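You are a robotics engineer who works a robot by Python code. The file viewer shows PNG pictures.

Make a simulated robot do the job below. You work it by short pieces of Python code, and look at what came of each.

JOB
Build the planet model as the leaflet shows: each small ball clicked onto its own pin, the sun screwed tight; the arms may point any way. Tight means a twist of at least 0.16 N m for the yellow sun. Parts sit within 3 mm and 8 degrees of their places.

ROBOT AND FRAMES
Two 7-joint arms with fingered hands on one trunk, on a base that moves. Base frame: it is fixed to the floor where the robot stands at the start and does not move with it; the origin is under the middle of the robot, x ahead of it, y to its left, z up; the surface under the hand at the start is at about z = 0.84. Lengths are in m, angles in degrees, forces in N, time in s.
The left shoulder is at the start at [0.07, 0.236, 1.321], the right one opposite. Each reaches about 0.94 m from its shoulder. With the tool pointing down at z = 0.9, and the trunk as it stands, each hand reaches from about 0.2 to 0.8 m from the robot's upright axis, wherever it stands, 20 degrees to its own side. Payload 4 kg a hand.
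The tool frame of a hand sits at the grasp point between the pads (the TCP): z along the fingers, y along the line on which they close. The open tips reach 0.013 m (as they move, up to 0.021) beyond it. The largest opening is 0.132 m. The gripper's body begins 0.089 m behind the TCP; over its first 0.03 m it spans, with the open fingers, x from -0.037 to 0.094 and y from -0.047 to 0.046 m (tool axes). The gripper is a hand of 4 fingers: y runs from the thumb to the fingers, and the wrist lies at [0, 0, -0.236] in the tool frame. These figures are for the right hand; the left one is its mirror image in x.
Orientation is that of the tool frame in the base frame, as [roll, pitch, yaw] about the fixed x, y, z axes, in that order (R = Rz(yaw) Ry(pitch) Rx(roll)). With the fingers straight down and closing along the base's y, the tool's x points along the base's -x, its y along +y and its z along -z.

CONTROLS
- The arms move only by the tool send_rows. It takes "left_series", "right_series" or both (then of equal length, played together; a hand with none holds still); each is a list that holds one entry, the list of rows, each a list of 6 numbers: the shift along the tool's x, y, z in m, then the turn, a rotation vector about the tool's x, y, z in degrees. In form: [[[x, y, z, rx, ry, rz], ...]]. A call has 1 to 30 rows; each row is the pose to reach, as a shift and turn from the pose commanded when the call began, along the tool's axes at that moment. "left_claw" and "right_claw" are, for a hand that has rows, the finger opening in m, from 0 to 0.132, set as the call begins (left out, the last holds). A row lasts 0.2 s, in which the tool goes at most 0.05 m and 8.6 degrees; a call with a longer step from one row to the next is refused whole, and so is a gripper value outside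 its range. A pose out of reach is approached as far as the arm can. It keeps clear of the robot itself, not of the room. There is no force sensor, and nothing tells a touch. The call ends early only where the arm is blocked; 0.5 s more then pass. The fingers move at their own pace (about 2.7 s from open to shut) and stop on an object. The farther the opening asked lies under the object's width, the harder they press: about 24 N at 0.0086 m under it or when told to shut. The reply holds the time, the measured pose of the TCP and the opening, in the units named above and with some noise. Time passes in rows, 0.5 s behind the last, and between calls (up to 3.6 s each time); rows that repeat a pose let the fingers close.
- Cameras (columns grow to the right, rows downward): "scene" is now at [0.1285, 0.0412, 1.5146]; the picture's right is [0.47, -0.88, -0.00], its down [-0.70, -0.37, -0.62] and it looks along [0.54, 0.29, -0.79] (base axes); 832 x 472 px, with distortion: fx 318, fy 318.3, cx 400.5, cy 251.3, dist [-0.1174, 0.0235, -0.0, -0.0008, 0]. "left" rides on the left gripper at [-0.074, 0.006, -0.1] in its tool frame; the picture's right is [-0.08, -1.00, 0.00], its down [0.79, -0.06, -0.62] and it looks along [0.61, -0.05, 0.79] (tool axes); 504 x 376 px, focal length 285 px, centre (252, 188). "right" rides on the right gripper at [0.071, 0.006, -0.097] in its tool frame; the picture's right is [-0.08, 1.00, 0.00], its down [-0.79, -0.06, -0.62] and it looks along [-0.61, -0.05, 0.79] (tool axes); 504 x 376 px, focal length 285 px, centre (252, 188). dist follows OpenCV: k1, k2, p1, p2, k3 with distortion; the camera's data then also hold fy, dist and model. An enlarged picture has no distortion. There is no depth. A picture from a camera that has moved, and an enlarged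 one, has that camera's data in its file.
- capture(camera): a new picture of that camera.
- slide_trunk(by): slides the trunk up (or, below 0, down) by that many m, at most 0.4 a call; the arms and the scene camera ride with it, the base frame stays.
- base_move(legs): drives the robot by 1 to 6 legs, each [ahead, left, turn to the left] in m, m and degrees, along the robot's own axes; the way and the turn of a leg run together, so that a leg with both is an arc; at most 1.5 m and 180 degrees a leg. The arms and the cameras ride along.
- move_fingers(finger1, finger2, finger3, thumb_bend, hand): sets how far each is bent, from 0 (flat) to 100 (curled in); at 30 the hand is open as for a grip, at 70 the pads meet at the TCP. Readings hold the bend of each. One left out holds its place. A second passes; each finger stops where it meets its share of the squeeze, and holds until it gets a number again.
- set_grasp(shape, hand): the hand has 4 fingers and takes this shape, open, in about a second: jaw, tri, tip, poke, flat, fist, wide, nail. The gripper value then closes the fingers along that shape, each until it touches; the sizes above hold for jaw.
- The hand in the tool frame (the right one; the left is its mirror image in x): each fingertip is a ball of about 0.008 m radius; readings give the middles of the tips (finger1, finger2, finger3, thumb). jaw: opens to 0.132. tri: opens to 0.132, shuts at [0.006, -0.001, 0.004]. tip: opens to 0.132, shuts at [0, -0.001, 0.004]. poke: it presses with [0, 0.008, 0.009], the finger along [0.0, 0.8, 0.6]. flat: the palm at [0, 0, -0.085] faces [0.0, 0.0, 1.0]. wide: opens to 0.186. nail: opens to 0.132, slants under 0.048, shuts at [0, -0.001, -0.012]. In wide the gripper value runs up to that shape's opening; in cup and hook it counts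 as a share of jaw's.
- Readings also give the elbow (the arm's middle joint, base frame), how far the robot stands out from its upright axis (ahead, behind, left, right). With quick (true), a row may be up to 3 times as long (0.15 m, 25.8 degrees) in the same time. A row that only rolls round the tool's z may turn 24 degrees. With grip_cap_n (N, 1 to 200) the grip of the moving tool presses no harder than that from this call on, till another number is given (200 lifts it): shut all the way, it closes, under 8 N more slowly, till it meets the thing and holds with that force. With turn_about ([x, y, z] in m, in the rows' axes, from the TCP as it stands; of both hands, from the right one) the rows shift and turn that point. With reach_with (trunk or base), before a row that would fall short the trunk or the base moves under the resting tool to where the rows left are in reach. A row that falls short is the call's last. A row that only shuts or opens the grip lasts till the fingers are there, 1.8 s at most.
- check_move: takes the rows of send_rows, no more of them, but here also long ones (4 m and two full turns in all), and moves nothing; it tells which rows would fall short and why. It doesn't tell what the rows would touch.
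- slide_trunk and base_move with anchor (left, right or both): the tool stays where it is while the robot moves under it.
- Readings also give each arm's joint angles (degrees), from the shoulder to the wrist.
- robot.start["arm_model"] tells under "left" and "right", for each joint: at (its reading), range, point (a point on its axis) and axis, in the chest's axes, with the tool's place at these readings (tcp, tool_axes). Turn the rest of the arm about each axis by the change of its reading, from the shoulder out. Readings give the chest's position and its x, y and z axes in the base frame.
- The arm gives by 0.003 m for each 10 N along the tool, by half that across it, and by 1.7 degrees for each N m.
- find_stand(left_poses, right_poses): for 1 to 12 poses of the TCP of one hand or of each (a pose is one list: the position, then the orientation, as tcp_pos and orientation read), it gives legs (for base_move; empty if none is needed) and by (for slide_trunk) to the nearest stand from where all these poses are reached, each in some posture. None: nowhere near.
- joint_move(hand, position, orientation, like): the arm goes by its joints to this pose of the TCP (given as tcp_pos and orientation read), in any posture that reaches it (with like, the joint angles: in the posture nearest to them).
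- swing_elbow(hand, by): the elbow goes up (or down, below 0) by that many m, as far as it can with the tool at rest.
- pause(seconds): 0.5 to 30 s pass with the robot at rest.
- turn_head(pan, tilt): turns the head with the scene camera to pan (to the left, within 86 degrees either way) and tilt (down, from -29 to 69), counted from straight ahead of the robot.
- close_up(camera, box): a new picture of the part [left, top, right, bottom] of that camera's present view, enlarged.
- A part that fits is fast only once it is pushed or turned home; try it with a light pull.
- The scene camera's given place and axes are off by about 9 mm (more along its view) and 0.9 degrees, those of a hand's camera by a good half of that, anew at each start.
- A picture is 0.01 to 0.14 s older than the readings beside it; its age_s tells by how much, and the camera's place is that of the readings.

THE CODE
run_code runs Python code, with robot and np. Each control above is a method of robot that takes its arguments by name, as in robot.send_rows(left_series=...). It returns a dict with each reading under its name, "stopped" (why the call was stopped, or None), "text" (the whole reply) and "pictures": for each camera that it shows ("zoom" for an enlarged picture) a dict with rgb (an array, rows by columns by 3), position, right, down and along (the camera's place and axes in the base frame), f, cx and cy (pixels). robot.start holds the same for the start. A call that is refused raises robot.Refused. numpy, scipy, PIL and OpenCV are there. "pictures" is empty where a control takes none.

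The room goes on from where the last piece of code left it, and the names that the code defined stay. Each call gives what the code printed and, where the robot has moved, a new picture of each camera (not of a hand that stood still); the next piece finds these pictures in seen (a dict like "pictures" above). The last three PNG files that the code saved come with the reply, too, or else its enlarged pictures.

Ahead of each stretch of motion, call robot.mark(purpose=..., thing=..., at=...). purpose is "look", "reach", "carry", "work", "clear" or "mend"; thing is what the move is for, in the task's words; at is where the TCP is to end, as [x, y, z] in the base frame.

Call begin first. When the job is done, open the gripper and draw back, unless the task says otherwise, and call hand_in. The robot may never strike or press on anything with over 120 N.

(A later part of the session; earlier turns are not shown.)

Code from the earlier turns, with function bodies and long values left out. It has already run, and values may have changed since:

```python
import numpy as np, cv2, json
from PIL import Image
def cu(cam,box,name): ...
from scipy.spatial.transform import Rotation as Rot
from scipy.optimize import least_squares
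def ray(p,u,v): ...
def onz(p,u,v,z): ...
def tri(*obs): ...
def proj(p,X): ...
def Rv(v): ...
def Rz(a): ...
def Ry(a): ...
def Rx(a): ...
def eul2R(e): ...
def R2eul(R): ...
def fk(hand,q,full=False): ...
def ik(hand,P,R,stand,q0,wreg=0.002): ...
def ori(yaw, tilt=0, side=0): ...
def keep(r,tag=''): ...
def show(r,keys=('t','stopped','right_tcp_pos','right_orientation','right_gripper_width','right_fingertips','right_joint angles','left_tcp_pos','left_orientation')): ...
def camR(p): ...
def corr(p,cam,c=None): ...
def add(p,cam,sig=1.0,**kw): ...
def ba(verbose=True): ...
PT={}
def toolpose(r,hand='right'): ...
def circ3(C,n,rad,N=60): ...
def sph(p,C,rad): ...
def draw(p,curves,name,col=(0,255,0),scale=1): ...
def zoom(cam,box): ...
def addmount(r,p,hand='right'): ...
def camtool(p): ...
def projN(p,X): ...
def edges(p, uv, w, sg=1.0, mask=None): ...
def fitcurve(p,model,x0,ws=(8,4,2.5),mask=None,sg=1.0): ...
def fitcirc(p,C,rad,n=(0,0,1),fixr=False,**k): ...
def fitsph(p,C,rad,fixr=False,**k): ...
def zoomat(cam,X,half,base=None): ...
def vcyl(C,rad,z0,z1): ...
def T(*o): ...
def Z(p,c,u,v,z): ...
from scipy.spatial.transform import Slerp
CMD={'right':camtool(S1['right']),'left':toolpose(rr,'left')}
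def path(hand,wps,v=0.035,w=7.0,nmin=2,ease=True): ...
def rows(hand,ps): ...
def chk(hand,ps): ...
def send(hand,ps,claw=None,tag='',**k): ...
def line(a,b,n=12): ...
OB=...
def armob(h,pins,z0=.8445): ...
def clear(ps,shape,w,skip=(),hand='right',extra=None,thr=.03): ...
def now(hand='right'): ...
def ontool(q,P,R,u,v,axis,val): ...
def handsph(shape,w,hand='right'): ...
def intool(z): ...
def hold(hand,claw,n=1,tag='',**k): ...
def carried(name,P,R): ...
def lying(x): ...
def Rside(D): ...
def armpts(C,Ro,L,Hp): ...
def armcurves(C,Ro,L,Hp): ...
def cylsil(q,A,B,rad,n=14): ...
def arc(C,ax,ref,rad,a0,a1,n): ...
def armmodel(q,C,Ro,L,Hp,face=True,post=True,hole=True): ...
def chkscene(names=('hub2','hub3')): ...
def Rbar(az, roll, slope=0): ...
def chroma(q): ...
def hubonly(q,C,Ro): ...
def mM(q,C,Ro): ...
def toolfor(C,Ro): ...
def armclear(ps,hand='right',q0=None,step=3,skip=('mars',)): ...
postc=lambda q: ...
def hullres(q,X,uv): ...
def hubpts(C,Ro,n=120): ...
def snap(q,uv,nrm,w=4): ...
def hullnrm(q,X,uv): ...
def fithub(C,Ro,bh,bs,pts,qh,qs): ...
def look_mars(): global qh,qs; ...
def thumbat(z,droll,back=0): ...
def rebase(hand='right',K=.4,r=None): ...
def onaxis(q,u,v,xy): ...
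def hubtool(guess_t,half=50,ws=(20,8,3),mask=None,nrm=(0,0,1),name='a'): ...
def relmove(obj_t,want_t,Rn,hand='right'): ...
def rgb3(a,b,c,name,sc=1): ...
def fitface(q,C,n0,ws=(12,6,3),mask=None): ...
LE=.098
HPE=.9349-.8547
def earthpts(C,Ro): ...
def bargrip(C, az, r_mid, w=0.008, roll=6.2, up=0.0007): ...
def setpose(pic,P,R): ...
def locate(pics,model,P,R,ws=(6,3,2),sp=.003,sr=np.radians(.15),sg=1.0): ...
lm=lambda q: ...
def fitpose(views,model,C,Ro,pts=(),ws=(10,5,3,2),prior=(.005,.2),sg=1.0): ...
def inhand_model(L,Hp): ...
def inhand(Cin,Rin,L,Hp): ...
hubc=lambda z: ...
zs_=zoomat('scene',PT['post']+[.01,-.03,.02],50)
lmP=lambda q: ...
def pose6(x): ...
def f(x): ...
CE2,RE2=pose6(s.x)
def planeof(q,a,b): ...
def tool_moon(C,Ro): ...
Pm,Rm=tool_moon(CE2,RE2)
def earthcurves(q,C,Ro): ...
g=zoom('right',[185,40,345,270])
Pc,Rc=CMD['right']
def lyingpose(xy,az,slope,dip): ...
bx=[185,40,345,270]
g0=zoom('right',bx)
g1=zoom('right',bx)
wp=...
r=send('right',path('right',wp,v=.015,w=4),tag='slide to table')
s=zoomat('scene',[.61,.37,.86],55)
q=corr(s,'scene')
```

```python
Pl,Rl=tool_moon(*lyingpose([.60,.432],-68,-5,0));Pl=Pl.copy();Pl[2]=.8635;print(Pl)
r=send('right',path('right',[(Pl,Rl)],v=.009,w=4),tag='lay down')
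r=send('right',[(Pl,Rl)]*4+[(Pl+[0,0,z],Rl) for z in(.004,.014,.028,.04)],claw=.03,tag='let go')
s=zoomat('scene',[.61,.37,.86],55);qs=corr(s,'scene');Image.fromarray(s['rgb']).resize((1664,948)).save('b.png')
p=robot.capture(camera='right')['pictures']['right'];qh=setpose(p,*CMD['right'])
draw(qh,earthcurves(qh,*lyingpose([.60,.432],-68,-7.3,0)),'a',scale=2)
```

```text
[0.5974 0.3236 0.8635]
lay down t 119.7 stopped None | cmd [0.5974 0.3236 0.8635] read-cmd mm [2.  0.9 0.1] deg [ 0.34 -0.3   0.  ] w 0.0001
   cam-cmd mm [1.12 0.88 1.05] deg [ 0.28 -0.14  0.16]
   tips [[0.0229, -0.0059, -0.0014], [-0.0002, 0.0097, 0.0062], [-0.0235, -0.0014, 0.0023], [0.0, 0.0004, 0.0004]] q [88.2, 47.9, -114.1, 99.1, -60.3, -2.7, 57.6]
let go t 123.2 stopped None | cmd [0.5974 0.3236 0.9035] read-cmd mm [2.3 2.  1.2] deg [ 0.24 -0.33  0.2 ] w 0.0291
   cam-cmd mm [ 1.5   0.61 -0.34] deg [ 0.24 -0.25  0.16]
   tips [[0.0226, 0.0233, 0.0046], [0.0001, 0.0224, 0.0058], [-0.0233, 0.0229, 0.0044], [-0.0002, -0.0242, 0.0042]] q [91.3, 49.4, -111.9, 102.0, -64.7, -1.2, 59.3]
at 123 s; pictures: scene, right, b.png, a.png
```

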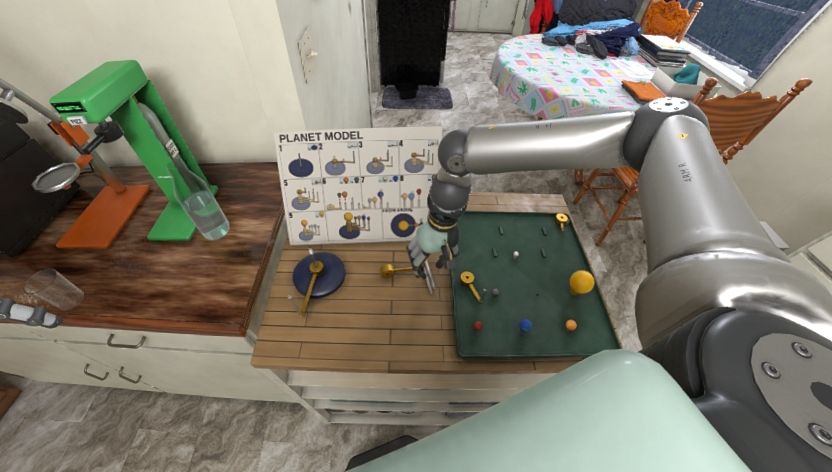

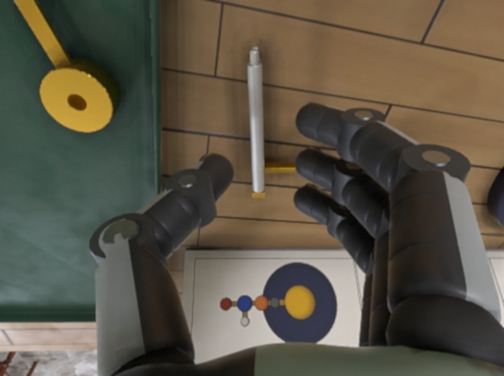

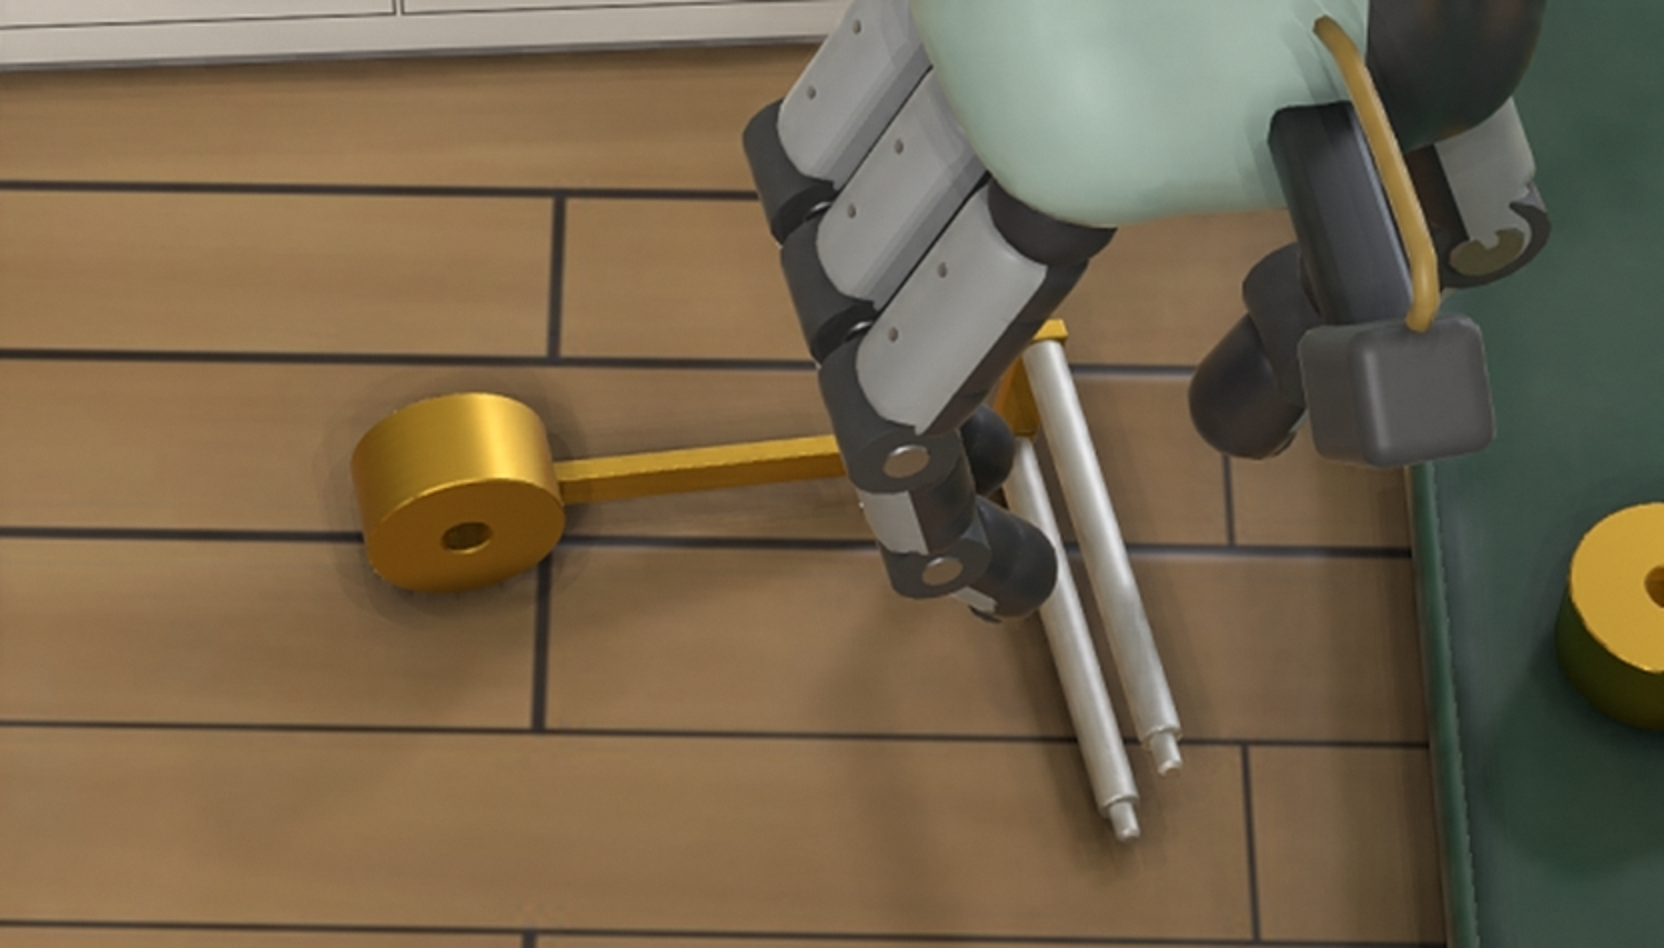

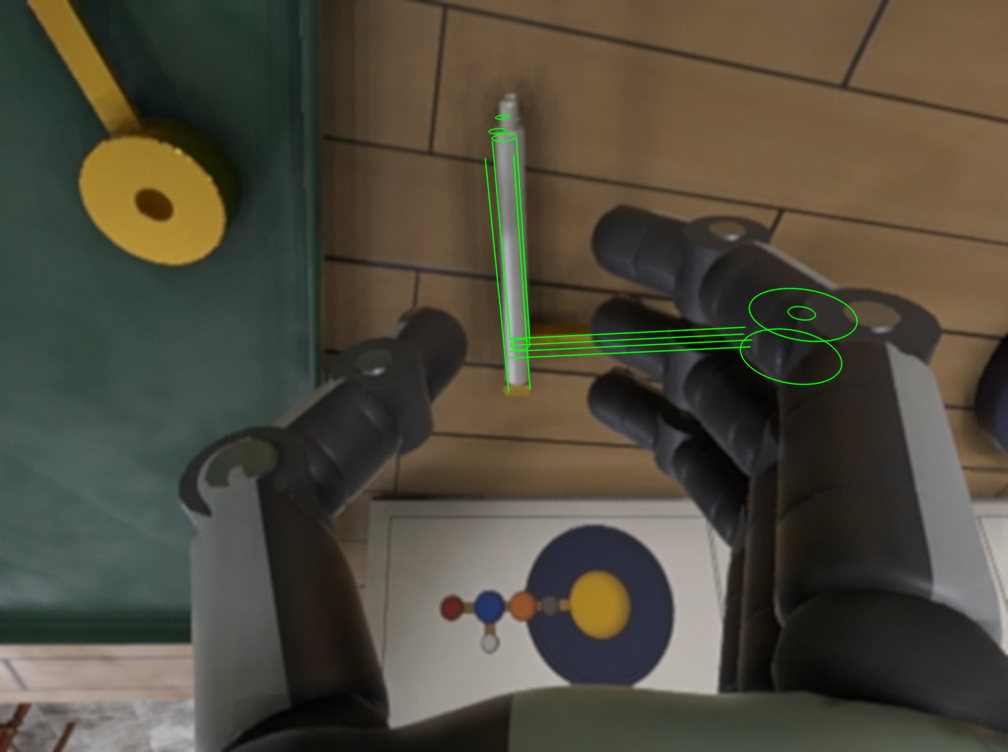

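```python
PS=[(qs,(0,0,.009),(467,537)),(qs,(LE,0,HPE),(1128,836)),(qs,(LE,.028,HPE+.004),(1170,770)),(qs,(LE,.032,0),(1046,328))]
def f(x):
    C,Ro=lyingpose(x[:2],x[2],-7.3,.3);return np.concatenate([proj(q,C+Ro@np.array(X))-np.array(uv)/2 for q,X,uv in PS])
s=least_squares(f,[.6,.43,-70],x_scale=[1e-3,1e-3,1]);print(s.x,np.round(s.fun,1))
CE3,RE3=lyingpose(s.x[:2],s.x[2],-7.3,.3);AZ3=s.x[2];OB['earth']=earthpts(CE3,RE3)
def flatgrip(C,Ro,r_mid=.049):
    R=Rbar(np.degrees(np.arctan2(Ro[1,0],Ro[0,0])),0,6.2);return C+Ro[:,0]*r_mid-R@np.array([0,-.0008,.0052]),R
Pb,Rb=flatgrip(CE3,RE3);print(Pb)
rebase(K=.5);P0,R0=CMD['right']
ps=path('right',[((P0+Pb)/2*[1,1,0]+[0,0,.903],Slerp([0,1],Rot.from_matrix([R0,Rb]))(.6).as_matrix()),(Pb-Rb[:,2]*.025,Rb)],v=.02,w=7.5)
clear(ps,'jaw',.025,thr=.05);clear([(Pb,Rb)],'jaw',.015,thr=.05);chk('right',ps)
r=send('right',ps,claw=.016,tag='over flat bar')
g=zoom('right',[185,40,345,270]);q=setpose(g,*CMD['right']);draw(q,earthcurves(q,CE3,RE3),'a',scale=2)
```

```text
[  0.5997   0.4319 -70.6662] [-0.7 -0.7  0.4  0.8  0.4 -0.9 -0.2  0.8]
[0.6152 0.3852 0.8552]
clearances {'earth': (0.0128, 5.5, (0.0, -0.022, 0.004)), 'rim': (0.0458, 0.0, (0.0, -0.022, 0.004))}
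clearances {'earth': (0.003, 0.0, (0.0, -0.017, 0.004))}
15 rows: every row is in reach
right fingertips at the last pose, as now bent (base frame): [[0.602, 0.353, 0.872], [0.594, 0.375, 0.874], [0.587, 0.396, 0.877], [0.639, 0.39, 0.876]]
over flat bar t 126.6 stopped None | cmd [0.6161 0.3827 0.88  ] read-cmd mm [-0.7 -0.3 -1. ] deg [-0.19 -0.07  0.07] w 0.0147
   cam-cmd mm [ 0.47  0.91 -1.93] deg [-0.2   0.03  0.12]
   tips [[0.0224, 0.0165, 0.0052], [-0.0002, 0.0163, 0.0046], [-0.0228, 0.0157, 0.0056], [0.0002, -0.0167, 0.0037]] q [95.1, 36.8, -123.4, 91.9, -53.9, 5.6, -24.5]
at 127 s; pictures: scene, right, a.png
```

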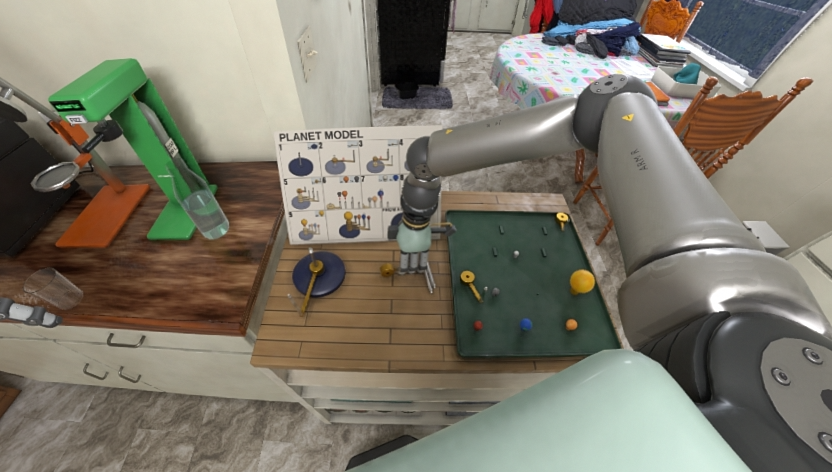

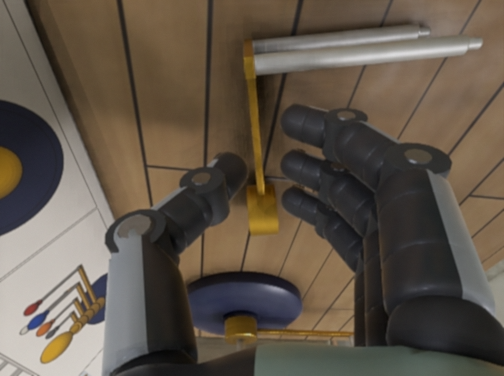

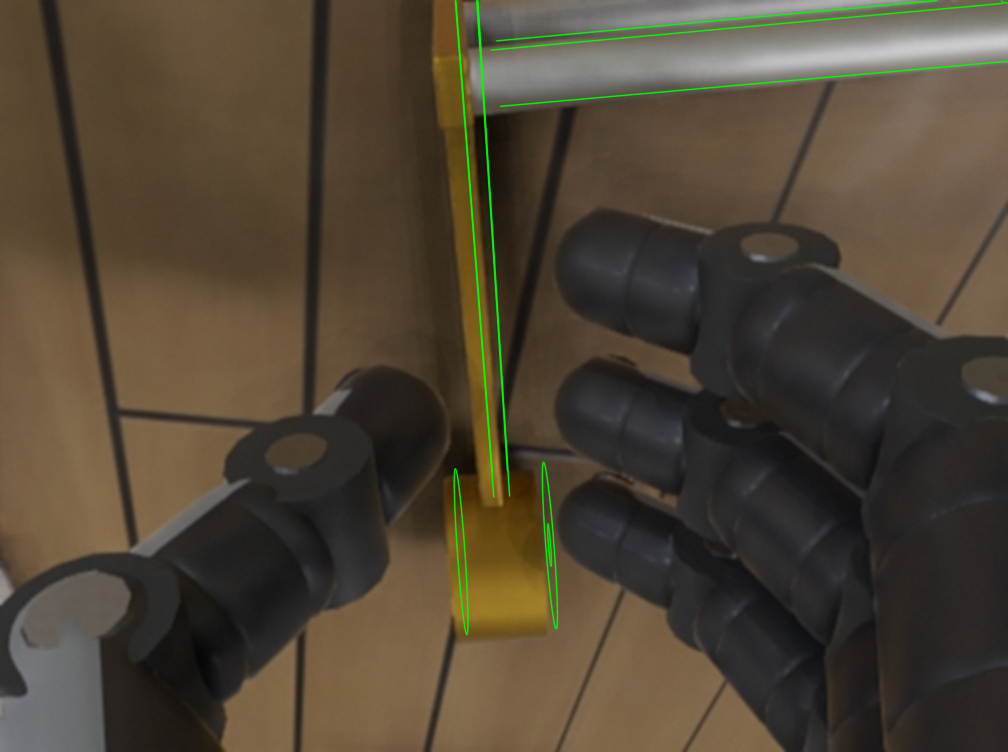

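```python
def lying_model(q,C,Ro):
    ex,ey,ez=Ro.T
    return cylsil(q,C+ex*LE+ey*.028+ez*.006,C+ex*LE+ey*.028+ez*(HPE-.004),.0035,20)+cylsil(q,C-ez*.007,C+ez*.007,.017,10)+[arc(C+s_*ez*.009,ez,q['position']-C,.0166,-60,60,14) for s_ in(-1,1)]+[arc(C+ex*LE+ey*.028+ez*(HPE+.004),ez,ex,.0012,-60,60,4)][:0]
Pc,Rc=CMD['right'];p=robot.capture(camera='right')['pictures']['right'];q=setpose(p,Pc,Rc);qg=setpose(g,Pc,Rc)
C_,R_=fitpose([q,qg],lying_model,CE3-Rc[:,1]*.0017+[0,0,.001],RE3,ws=(5,3,2),prior=(.005,.003),sg=.7)
print(Rc.T@(C_-CE3)*1e3);draw(q,earthcurves(q,C_,R_),'a',scale=2)
```

```text
fit inl 138 / 150 d mm [0.06 0.24 0.41] deg [ 0.03 -0.03  0.57]
[-0.3582 -1.8375 -1.3752]
at 127 s; pictures: a.png
```

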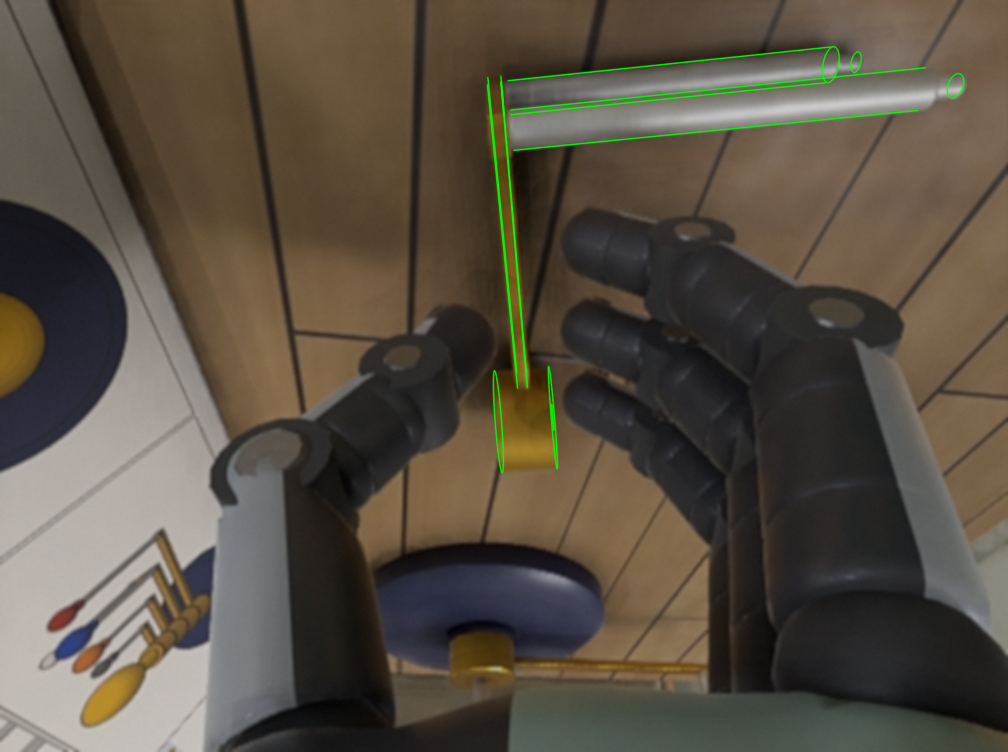

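```python
Pb,Rb=flatgrip(C_,R_)
r=send('right',path('right',[(Pb,Rb)],v=.008),tag='down flat bar')
def refit_lying(Cw,Rw,pr=.003):
    Pc,Rc=CMD['right'];p=robot.capture(camera='right')['pictures']['right'];g=zoom('right',[185,40,345,290]);q=setpose(p,Pc,Rc);qg=setpose(g,Pc,Rc)
    C,Ro=fitpose([q,qg],lying_model,Cw,Rw,ws=(5,3,2),prior=(.005,pr),sg=.7)
    print('bar centre in tool',Rc.T@(C+Ro[:,0]*.049-Pc)*1e3,'hub',Rc.T@(C-Pc)*1e3,'axis',np.degrees(Rc.T@Ro[:,2]));draw(q,earthcurves(q,C,Ro),'a',scale=2);return C,Ro
C_,R_=refit_lying(C_,R_)
```

```text
down flat bar t 127.7 stopped None | cmd [0.6174 0.3862 0.8566] read-cmd mm [ 0.6 -0.5  0.9] deg [-0.22  0.03 -0.1 ] w 0.0147
   cam-cmd mm [-0.35 -0.56  0.51] deg [-0.27  0.   -0.06]
   tips [[0.0224, 0.0165, 0.0052], [-0.0002, 0.0163, 0.0046], [-0.0228, 0.0157, 0.0056], [0.0002, -0.0167, 0.0037]] q [92.4, 35.2, -123.7, 88.8, -52.2, 5.2, -25.9]
fit inl 144 / 156 d mm [-0.7  -0.13 -1.37] deg [ 0.03 -0.01  0.41]
bar centre in tool [ 0.0305 -0.4399  6.5899] hub [-48.9587  -0.093    5.6196] axis [ 0.3995 57.2935  0.3125]
at 128 s; pictures: scene, right, a.png
```

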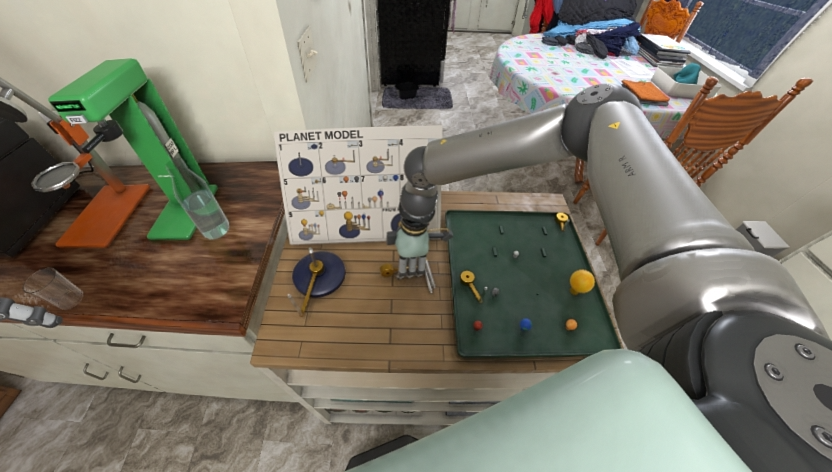

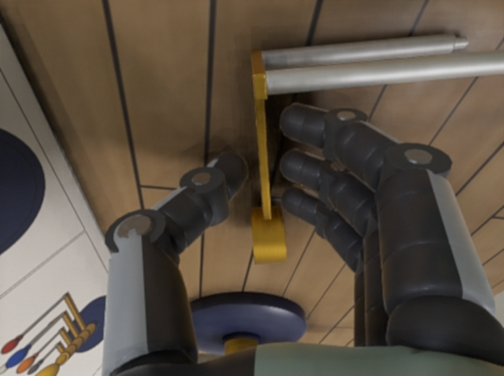

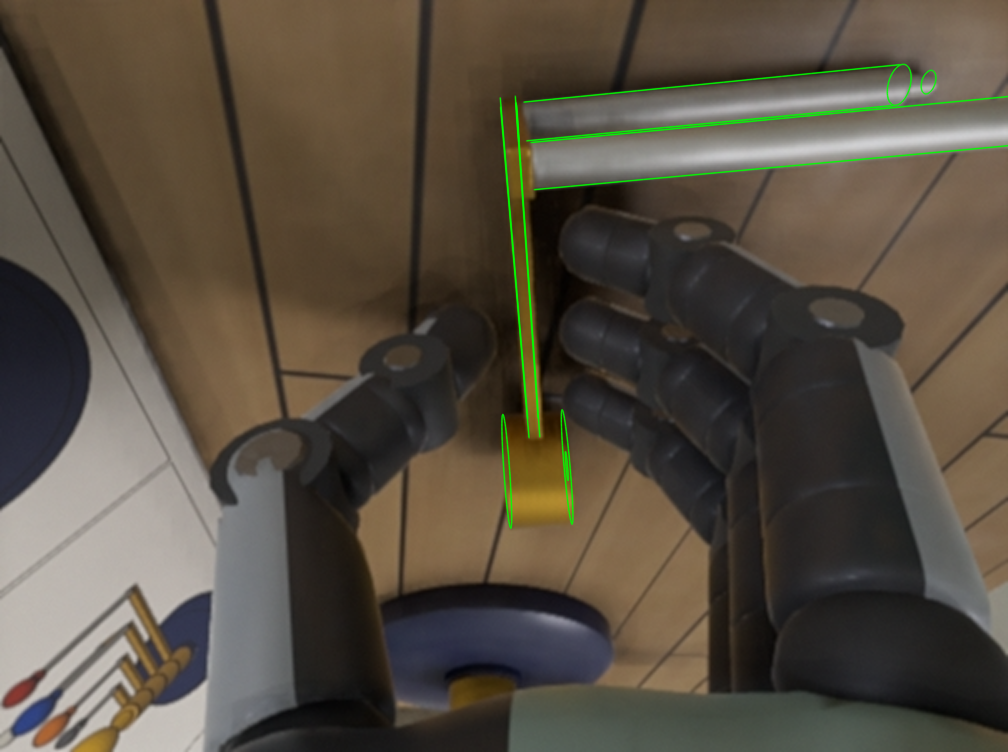

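```python
azb=np.degrees(np.arctan2(R_[1,0],R_[0,0]));Rb=Rbar(azb,0,5.4);Pb=C_+R_[:,0]*.049-Rb@np.array([0,-.0008,.0050])
r=send('right',[(Pb,Rb)]*7,claw=0.0,tag='grip flat bar',grip_cap_n=22);print(r['right_bend'])
C_,R_=refit_lying(C_,R_,pr=.05)
g=zoom('right',[205,130,335,275]);Image.fromarray(np.clip(255*(g['rgb']/255.)**.7,0,255).astype(np.uint8)).resize((1008,752)).save('b.png')
```

```text
grip flat bar t 129.5 stopped None | cmd [0.617  0.3863 0.855 ] read-cmd mm [ 0.  -0.7  0.3] deg [-0.23  0.34  0.02] w 0.0005
   cam-cmd mm [-0.49 -1.02  1.3 ] deg [-0.27  0.36  0.05]
   tips [[0.023, 0.0083, 0.0047], [-0.0002, 0.0071, 0.0054], [-0.0233, 0.0073, 0.006], [0.0005, -0.0092, 0.0032]] q [92.3, 34.4, -123.9, 88.4, -52.8, 5.3, -26.0]
[70.0, 70.0, 71.0, 70.0]
fit inl 112 / 134 d mm [ 0.02  0.52 -0.87] deg [ 0.37 -0.38  0.67]
bar centre in tool [-0.4091 -1.6235  6.0962] hub [-49.3707  -1.0017   4.2588] axis [ 0.6982 57.2862  0.7814]
at 130 s; pictures: scene, right, a.png, b.png
```

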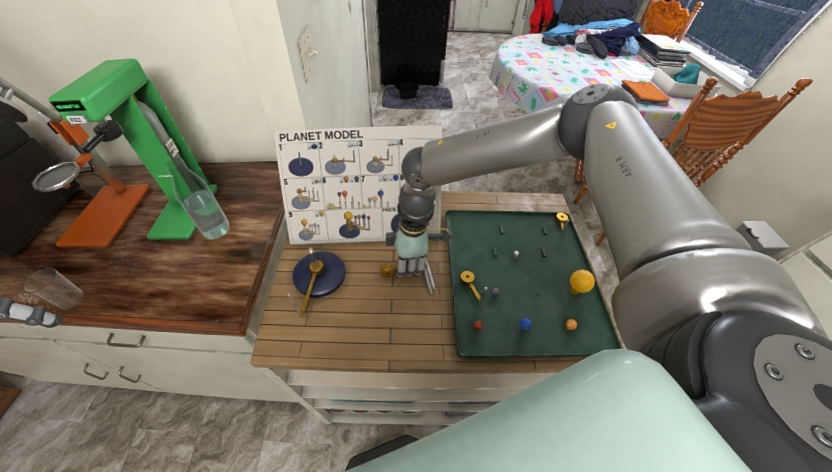

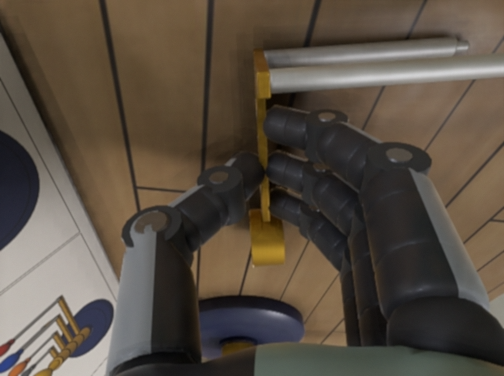

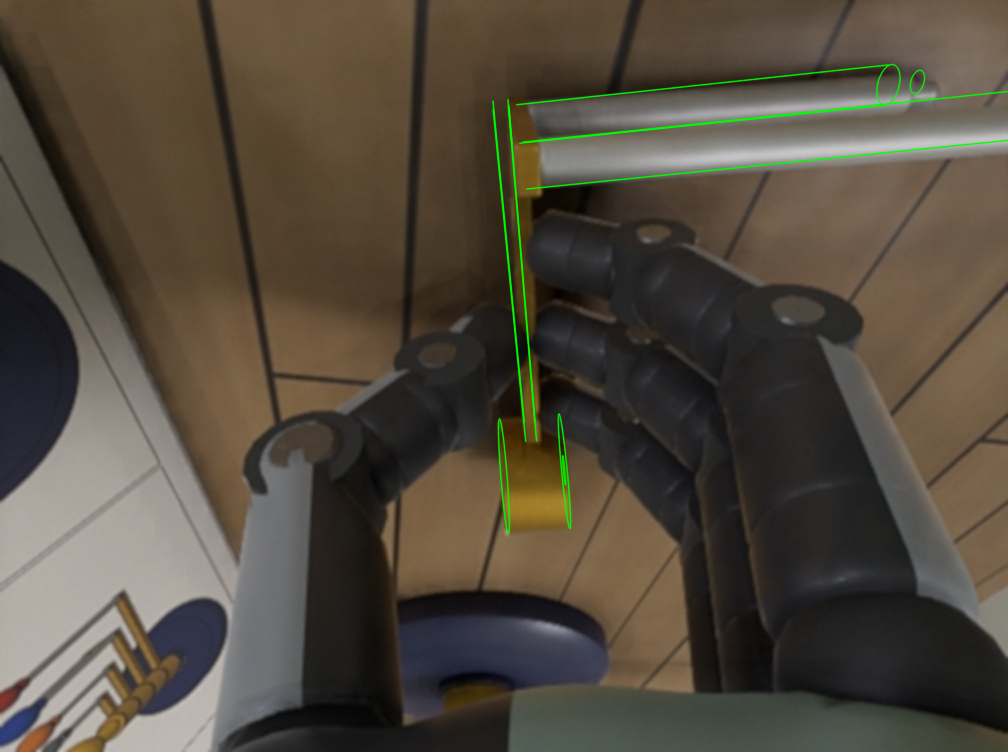

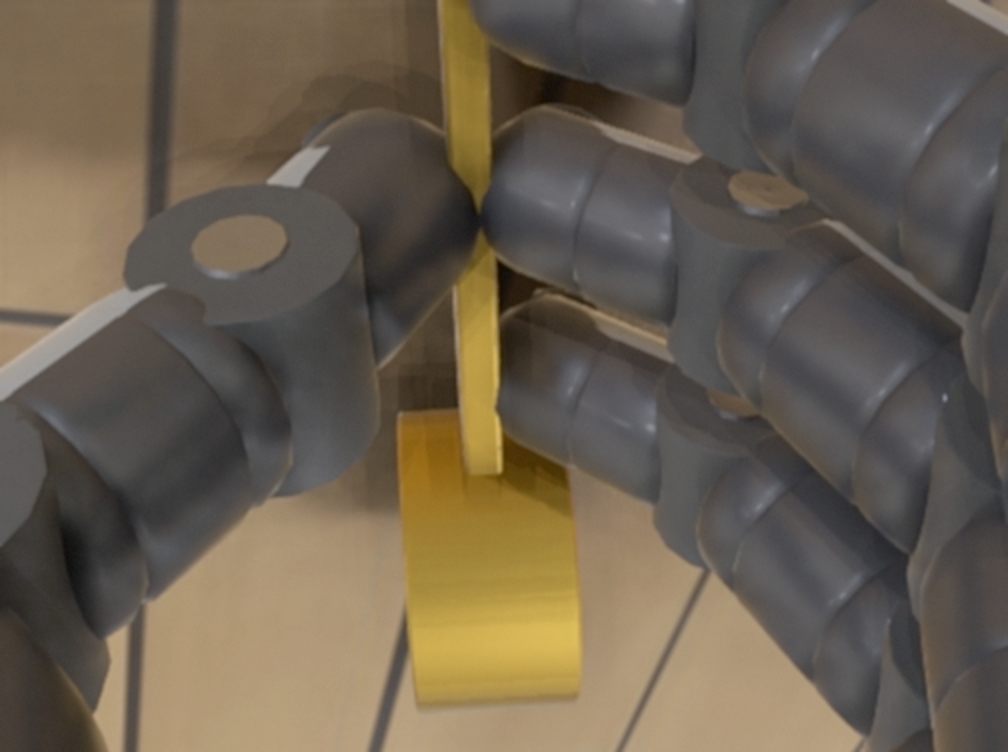

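```python
Pc,Rc=CMD['right'];X,r_=earthpts(Rc.T@(C_-Pc),Rx(9)@Rc.T@R_);ex=np.c_[X,np.full(len(X),r_)]
robot.mark(purpose='carry',thing='second arm onto the post',at=[0.53,0.58,0.93])
ps=path('right',[(Pc+[-.008,0.002,.010],Rbar(-74,7,5)),([.575,.405,.878],Rbar(-93,28,4)),([.535,.435,.905],Rbar(-119,58,2))],v=.02,w=7)
clear(ps,'jaw',.003,skip=('earth',),extra=ex,thr=.08);chk('right',ps)
S=np.vstack([handsph('jaw',.003),ex]);print([round(float(((S[:,:3]@R_.T+P_)[:,2]-S[:,3]).min()),3) for P_,R_ in ps]);armclear(ps,skip=('earth','rim','disc'))
```

```text
clearances {'leaflet': (0.052, 13.0, (-0.015, -0.022, -0.24)), 'venus': (0.0733, 0.0, (0.05, 0.065, -0.009)), 'rim': (0.0445, 0.0, (0.051, 0.082, -0.006)), 'disc': (0.0623, 13.0, (-0.057, -0.008, 0.014))}
14 rows: every row is in reach
right fingertips at the last pose, as now bent (base frame): [[0.517, 0.418, 0.909], [0.528, 0.438, 0.908], [0.54, 0.458, 0.909], [0.537, 0.433, 0.896]]
[0.831, 0.841, 0.851, 0.854, 0.856, 0.857, 0.86, 0.863, 0.867, 0.871, 0.875, 0.877, 0.877, 0.877]
[  92.   34. -124.   87.  -54.    8.  -26.] elb [0.56 0.13 1.32] j5 [0.623 0.363 1.171] j6 [0.629 0.368 1.093] leaflet 0.111
[  91.   30. -121.   77.  -60.   23.  -21.] elb [0.55 0.15 1.31] j5 [0.65  0.383 1.176] j6 [0.66  0.381 1.098] leaflet 0.102
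[  87.   27. -119.   66.  -65.   39.  -16.] elb [0.55 0.17 1.29] j5 [0.677 0.392 1.162] j6 [0.687 0.383 1.085] leaflet 0.091
[  82.   28. -115.   60.  -66.   52.  -12.] elb [0.55 0.17 1.27] j5 [0.698 0.368 1.138] j6 [0.706 0.359 1.06 ] leaflet 0.068
[  76.   30. -108.   57.  -66.   60.   -6.] elb [0.54 0.15 1.24] j5 [0.707 0.342 1.112] j6 [0.709 0.337 1.034] leaflet 0.056
[  76.   31. -107.   57.  -66.   61.   -6.] elb [0.54 0.15 1.23] j5 [0.707 0.339 1.108] j6 [0.708 0.334 1.03 ] leaflet 0.055
at 130 s; pictures: scene
```

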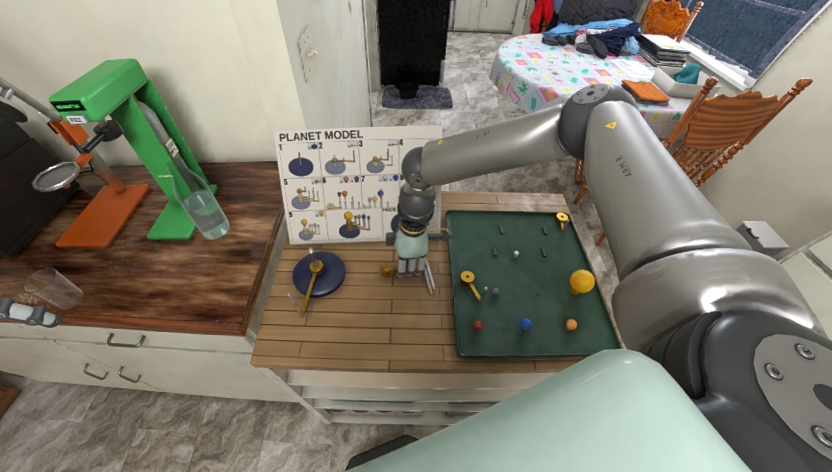

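```python
r=send('right',ps,tag='roll up earth');print(r['right_bend'],r['right_elbow'])
g3=zoom('right',[205,130,335,275]);Image.fromarray(np.clip(255*(g3['rgb']/255.)**.7,0,255).astype(np.uint8)).resize((1008,752)).save('b.png')
p=robot.capture(camera='right')['pictures']['right'];Image.fromarray(p['rgb']).resize((1008,752)).save('a.png')
```

```text
roll up earth t 132.6 stopped None | cmd [0.535 0.435 0.905] read-cmd mm [-0.6 -1.1 -1.3] deg [-0.08  0.27  0.01] w 0.0
   cam-cmd mm [-0.   -1.45 -2.41] deg [-0.1   0.25  0.06]
   tips [[0.023, 0.0083, 0.0047], [-0.0002, 0.0071, 0.0054], [-0.0233, 0.0073, 0.006], [0.0005, -0.0092, 0.0032]] q [74.9, 31.0, -106.2, 56.6, -66.7, 59.9, -6.6]
[70.0, 70.0, 71.0, 70.0] [0.5466, 0.1456, 1.2374]
at 133 s; pictures: scene, right, b.png, a.png
```

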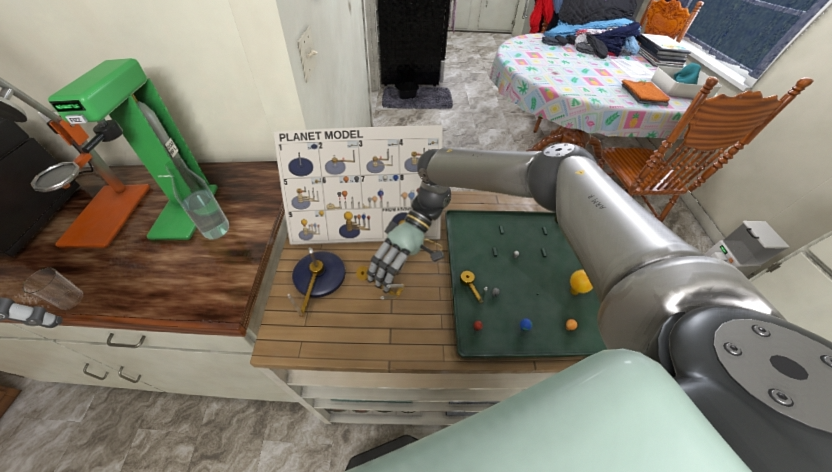

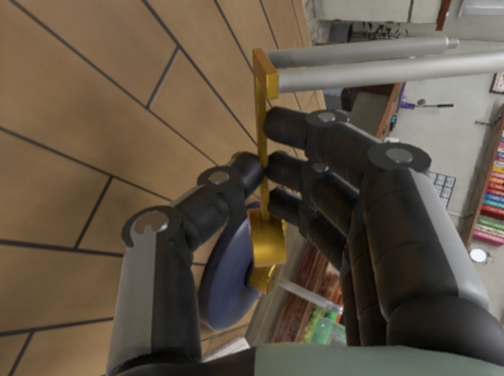

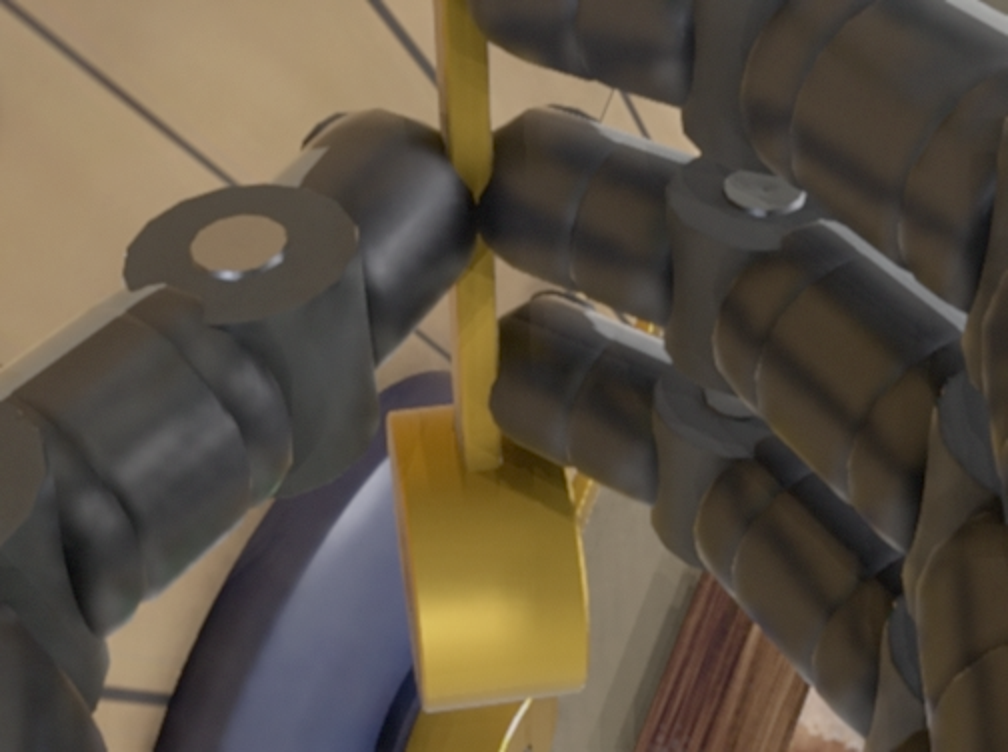

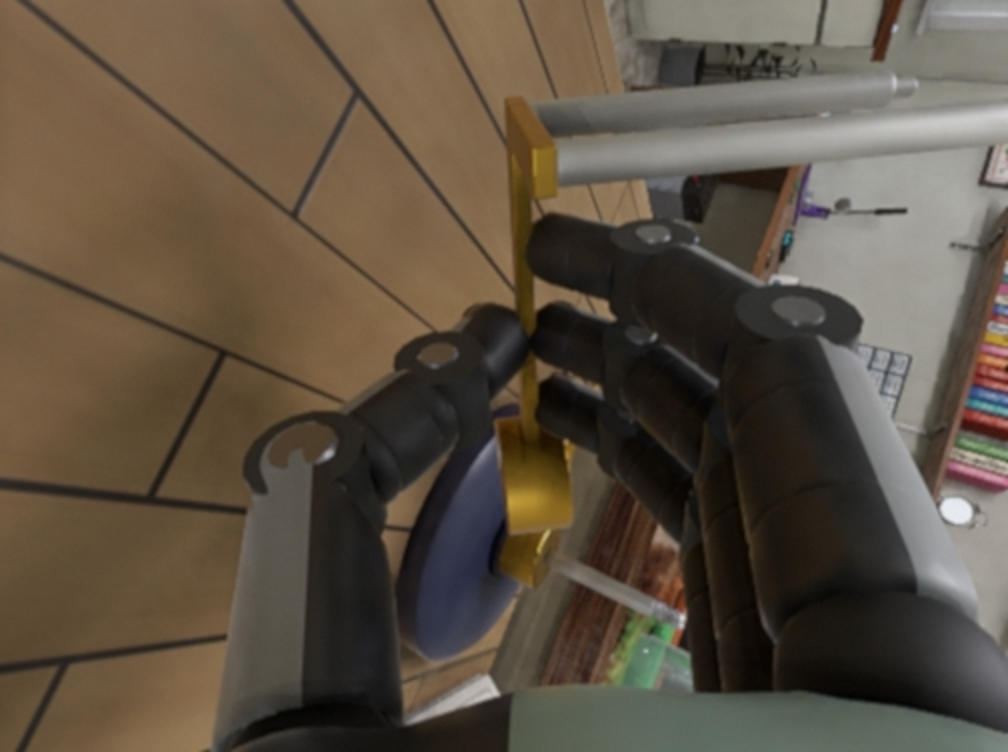

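```python
def fit_inhand(C,Ro,qz,bh,qf,pts,posts=True):
    x=np.zeros(6);pose=lambda x:(C+x[:3],Rv(x[3:])@Ro)
    pm=lambda q,C,Ro:cylsil(q,C+Ro[:,0]*LE+Ro[:,1]*.028+Ro[:,2]*.006,C+Ro[:,0]*LE+Ro[:,1]*.028+Ro[:,2]*.06,.0035,14)+cylsil(q,C+Ro[:,0]*LE+Ro[:,2]*.012,C+Ro[:,0]*LE+Ro[:,2]*.07,.0035,14)[:]
    D=[]
    for it in range(4):
        def f(y):
            Cx,Rx_=pose(y-.01);res=[hullres(qz,hubpts(Cx,Rx_),bh),(y[3:]-.01)/.2]
            for Xo,uv in pts: res.append((proj(qf,Cx+Rx_@np.array(Xo))-uv)*2.0)
            if D:
                for c,(E,n,ok) in zip(pm(qf,Cx,Rx_),D): res.append(((projN(qf,c)-E)*n).sum(1)[ok])
            return np.concatenate(res)
        s=least_squares(f,x+.01,x_scale=[1e-3]*3+[.02]*3,diff_step=1e-4,loss='soft_l1');x=s.x-.01
        bh=snap(qz,bh,hullnrm(qz,hubpts(*pose(x)),bh),2)
        if posts:
            D=[]
            for c in pm(qf,*pose(x)): E,n,ok,st=edges(qf,projN(qf,c),2,.6);D.append((E,n,ok&(st>4)))
    C,Ro=pose(x);print('res',np.round(np.abs(s.fun).mean(),2),np.round(np.abs(s.fun).max(),1),'Cin',C*1e3,'rot',np.degrees(Rot.from_matrix(Ro@np.c_[[1,0,0],[0,0,-1],[0,1,0]].T).as_rotvec()));return C,Ro
bh=np.array([(400,410),(440,406),(389,440),(393,500),(402,580),(414,660),(421,700),(450,710),(520,701),(570,694),(587,660),(588,600),(583,550)])/2
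R90=np.c_[[1,0,0],[0,0,-1],[0,1,0.]]
Cin,Rin=fit_inhand(np.array([-.049,-.001,.005]),Rx(7)@R90,intool(g3),bh,intool(p),[((LE,0,HPE),np.array((916,86))/2),((LE,.032,0),np.array((545,171))/2)])
print('bar at 49',(Cin+Rin[:,0]*.049)*1e3)
q=intool(p);draw(q,earthcurves(q,Cin,Rin),'a',scale=2)
```

```text
res 0.57 2.8 Cin [-48.2023  -1.7476   3.2942] rot [ 5.3894 -1.355   1.6356]
bar at 49 [ 0.7641 -0.4057  4.5167]
at 133 s; pictures: a.png
```

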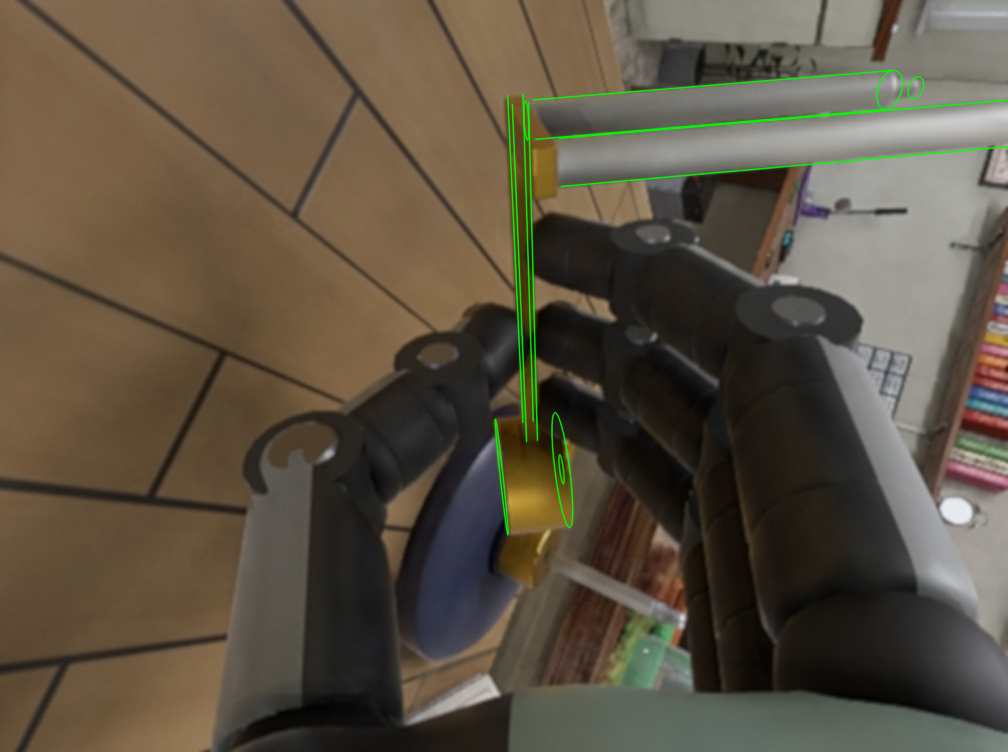

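```python
rebase(K=.6)
Rin_=Rin;Rin=Rv(np.radians([4.3,-1.35,2.0]))@R90;Cin=Cin+[0,-.0004,0]
Pt,Rt=toolfor(PT['post']+[0,0,.009+.010],Rz(214));print(Pt,R2eul(Rt))
X,r_=earthpts(Cin,Rin);ex=np.c_[X,np.full(len(X),r_)]
ps=path('right',[([.525,.50,.968],Rbar(-137,85)),(Pt+[0.002,-.022,.006],Rt),(Pt,Rt)],v=.022,w=6.5)
clear(ps,'jaw',.003,skip=('earth',),extra=ex,thr=.08);chk('right',ps+[(Pt-[0,0,.04],Rt)]);armclear(ps+[(Pt-[0,0,.04],Rt)],skip=('earth','disc'))
```

```text
[0.5374 0.5757 0.9676] [  85.7221    2.0486 -144.7257]
clearances {'leaflet': (0.0385, 10.0, (-0.015, -0.022, -0.24)), 'disc': (0.0521, 10.0, (0.0, -0.047, -0.047)), 'post': (0.013, 9.0, (-0.056, -0.009, 0.014)), 'mars': (0.0508, 10.0, (0.0, -0.047, -0.047))}
12 rows: every row is in reach
right fingertips at the last pose, as now bent (base frame): [[0.517, 0.565, 0.936], [0.536, 0.579, 0.936], [0.554, 0.592, 0.937], [0.536, 0.579, 0.92]]
[  74.   31. -105.   57.  -67.   61.   -6.] elb [0.54 0.14 1.23] j5 [0.709 0.335 1.107] j6 [0.708 0.331 1.029] leaflet 0.056
[ 66.  35. -89.  59. -65.  64.   2.] elb [0.53 0.11 1.2 ] j5 [0.707 0.309 1.094] j6 [0.699 0.321 1.017] leaflet 0.059
[ 55.  33. -72.  56. -61.  65.   8.] elb [0.51 0.11 1.15] j5 [0.694 0.305 1.052] j6 [0.682 0.335 0.981] leaflet 0.054
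[ 52.  25. -69.  47. -55.  68.  10.] elb [0.5  0.16 1.13] j5 [0.683 0.34  1.021] j6 [0.675 0.377 0.953] leaflet 0.04
[ 54.  19. -80.  35. -45.  77.  12.] elb [0.49 0.2  1.13] j5 [0.672 0.354 0.983] j6 [0.674 0.384 0.91 ] leaflet 0.02
at 133 s; pictures: scene
```

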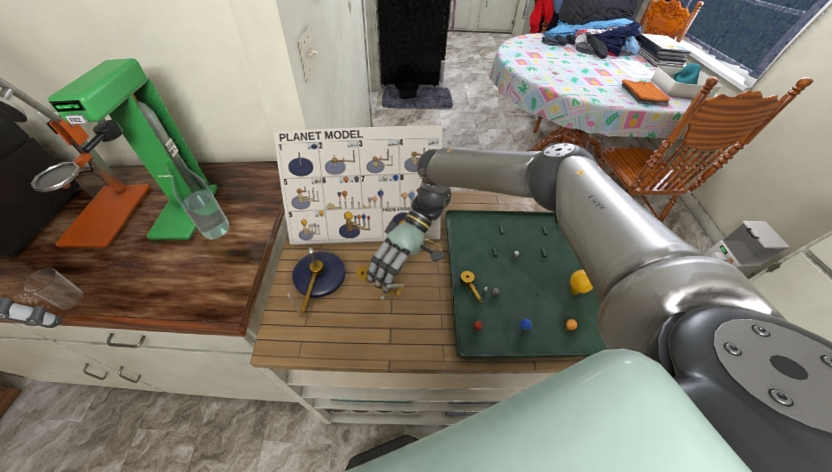

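```python
_hs=handsph
def handsph(shape,w,hand='right'):
    b=np.array([[-.05,0,z,.02] for z in(-.125,-.14,-.155)])
    if hand=='left': b[:,0]*=-1
    return np.vstack([_hs(shape,w,hand),b])
Pt,Rt=toolfor(PT['post']+[0,0,.009+.009],Rz(209))
ps=path('right',[([.525,.50,.968],Rbar(-137,85)),(Pt+[0.002,-.022,.006],Rt),(Pt,Rt)],v=.022,w=6.5)
clear(ps,'jaw',.003,skip=('earth',),extra=ex,thr=.06)
r=send('right',ps,tag='hover earth');print(r['right_bend'],r['right_elbow'])
def look_side():
    global p,g3,zs_,qs
    Pc,Rc=CMD['right']
    p=robot.capture(camera='right')['pictures']['right'];g3=zoom('right',[195,195,305,277]);q=setpose(g3,Pc,Rc)
    C,Ro=Pc+Rc@Cin,Rc@Rin
    draw(q,armcurves(C,Ro,LE,HPE)[:2]+postc(q),'a',scale=2)
    q=setpose(p,Pc,Rc);draw(q,earthcurves(q,C,Ro)[7:],'b',scale=2)
    zs_=zoomat('scene',PT['post']+[-.035,-.02,.035],50);qs=corr(zs_,'scene');draw(qs,earthcurves(qs,C,Ro)[:3]+earthcurves(qs,C,Ro)[8:9]+earthcurves(qs,C,Ro)[-1:]+postc(qs),'c',scale=1.5)
look_side()
```

```text
clearances {'leaflet': (0.0524, 0.0, (-0.015, -0.022, -0.24)), 'post': (0.0119, 9.0, (-0.051, -0.009, 0.016)), 'disc': (0.0511, 10.0, (0.0, -0.047, -0.047)), 'mars': (0.0502, 10.0, (0.0, -0.047, -0.047))}
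hover earth t 135.4 stopped None | cmd [0.5349 0.5791 0.9666] read-cmd mm [ 2.7  1.  -0.2] deg [-0.09  0.   -0.18] w 0.0007
   cam-cmd mm [ 1.88  0.02 -0.85] deg [-0.04 -0.01 -0.18]
   tips [[0.023, 0.0083, 0.0047], [0.0001, 0.0068, 0.0037], [-0.0231, 0.0062, 0.005], [0.0005, -0.0092, 0.0032]] q [44.8, 26.9, -58.4, 55.4, -50.5, 57.7, 13.7]
[70.0, 71.0, 71.0, 70.0] [0.4784, 0.1321, 1.1067]
at 135 s; pictures: scene, right, a.png, b.png, c.png
```

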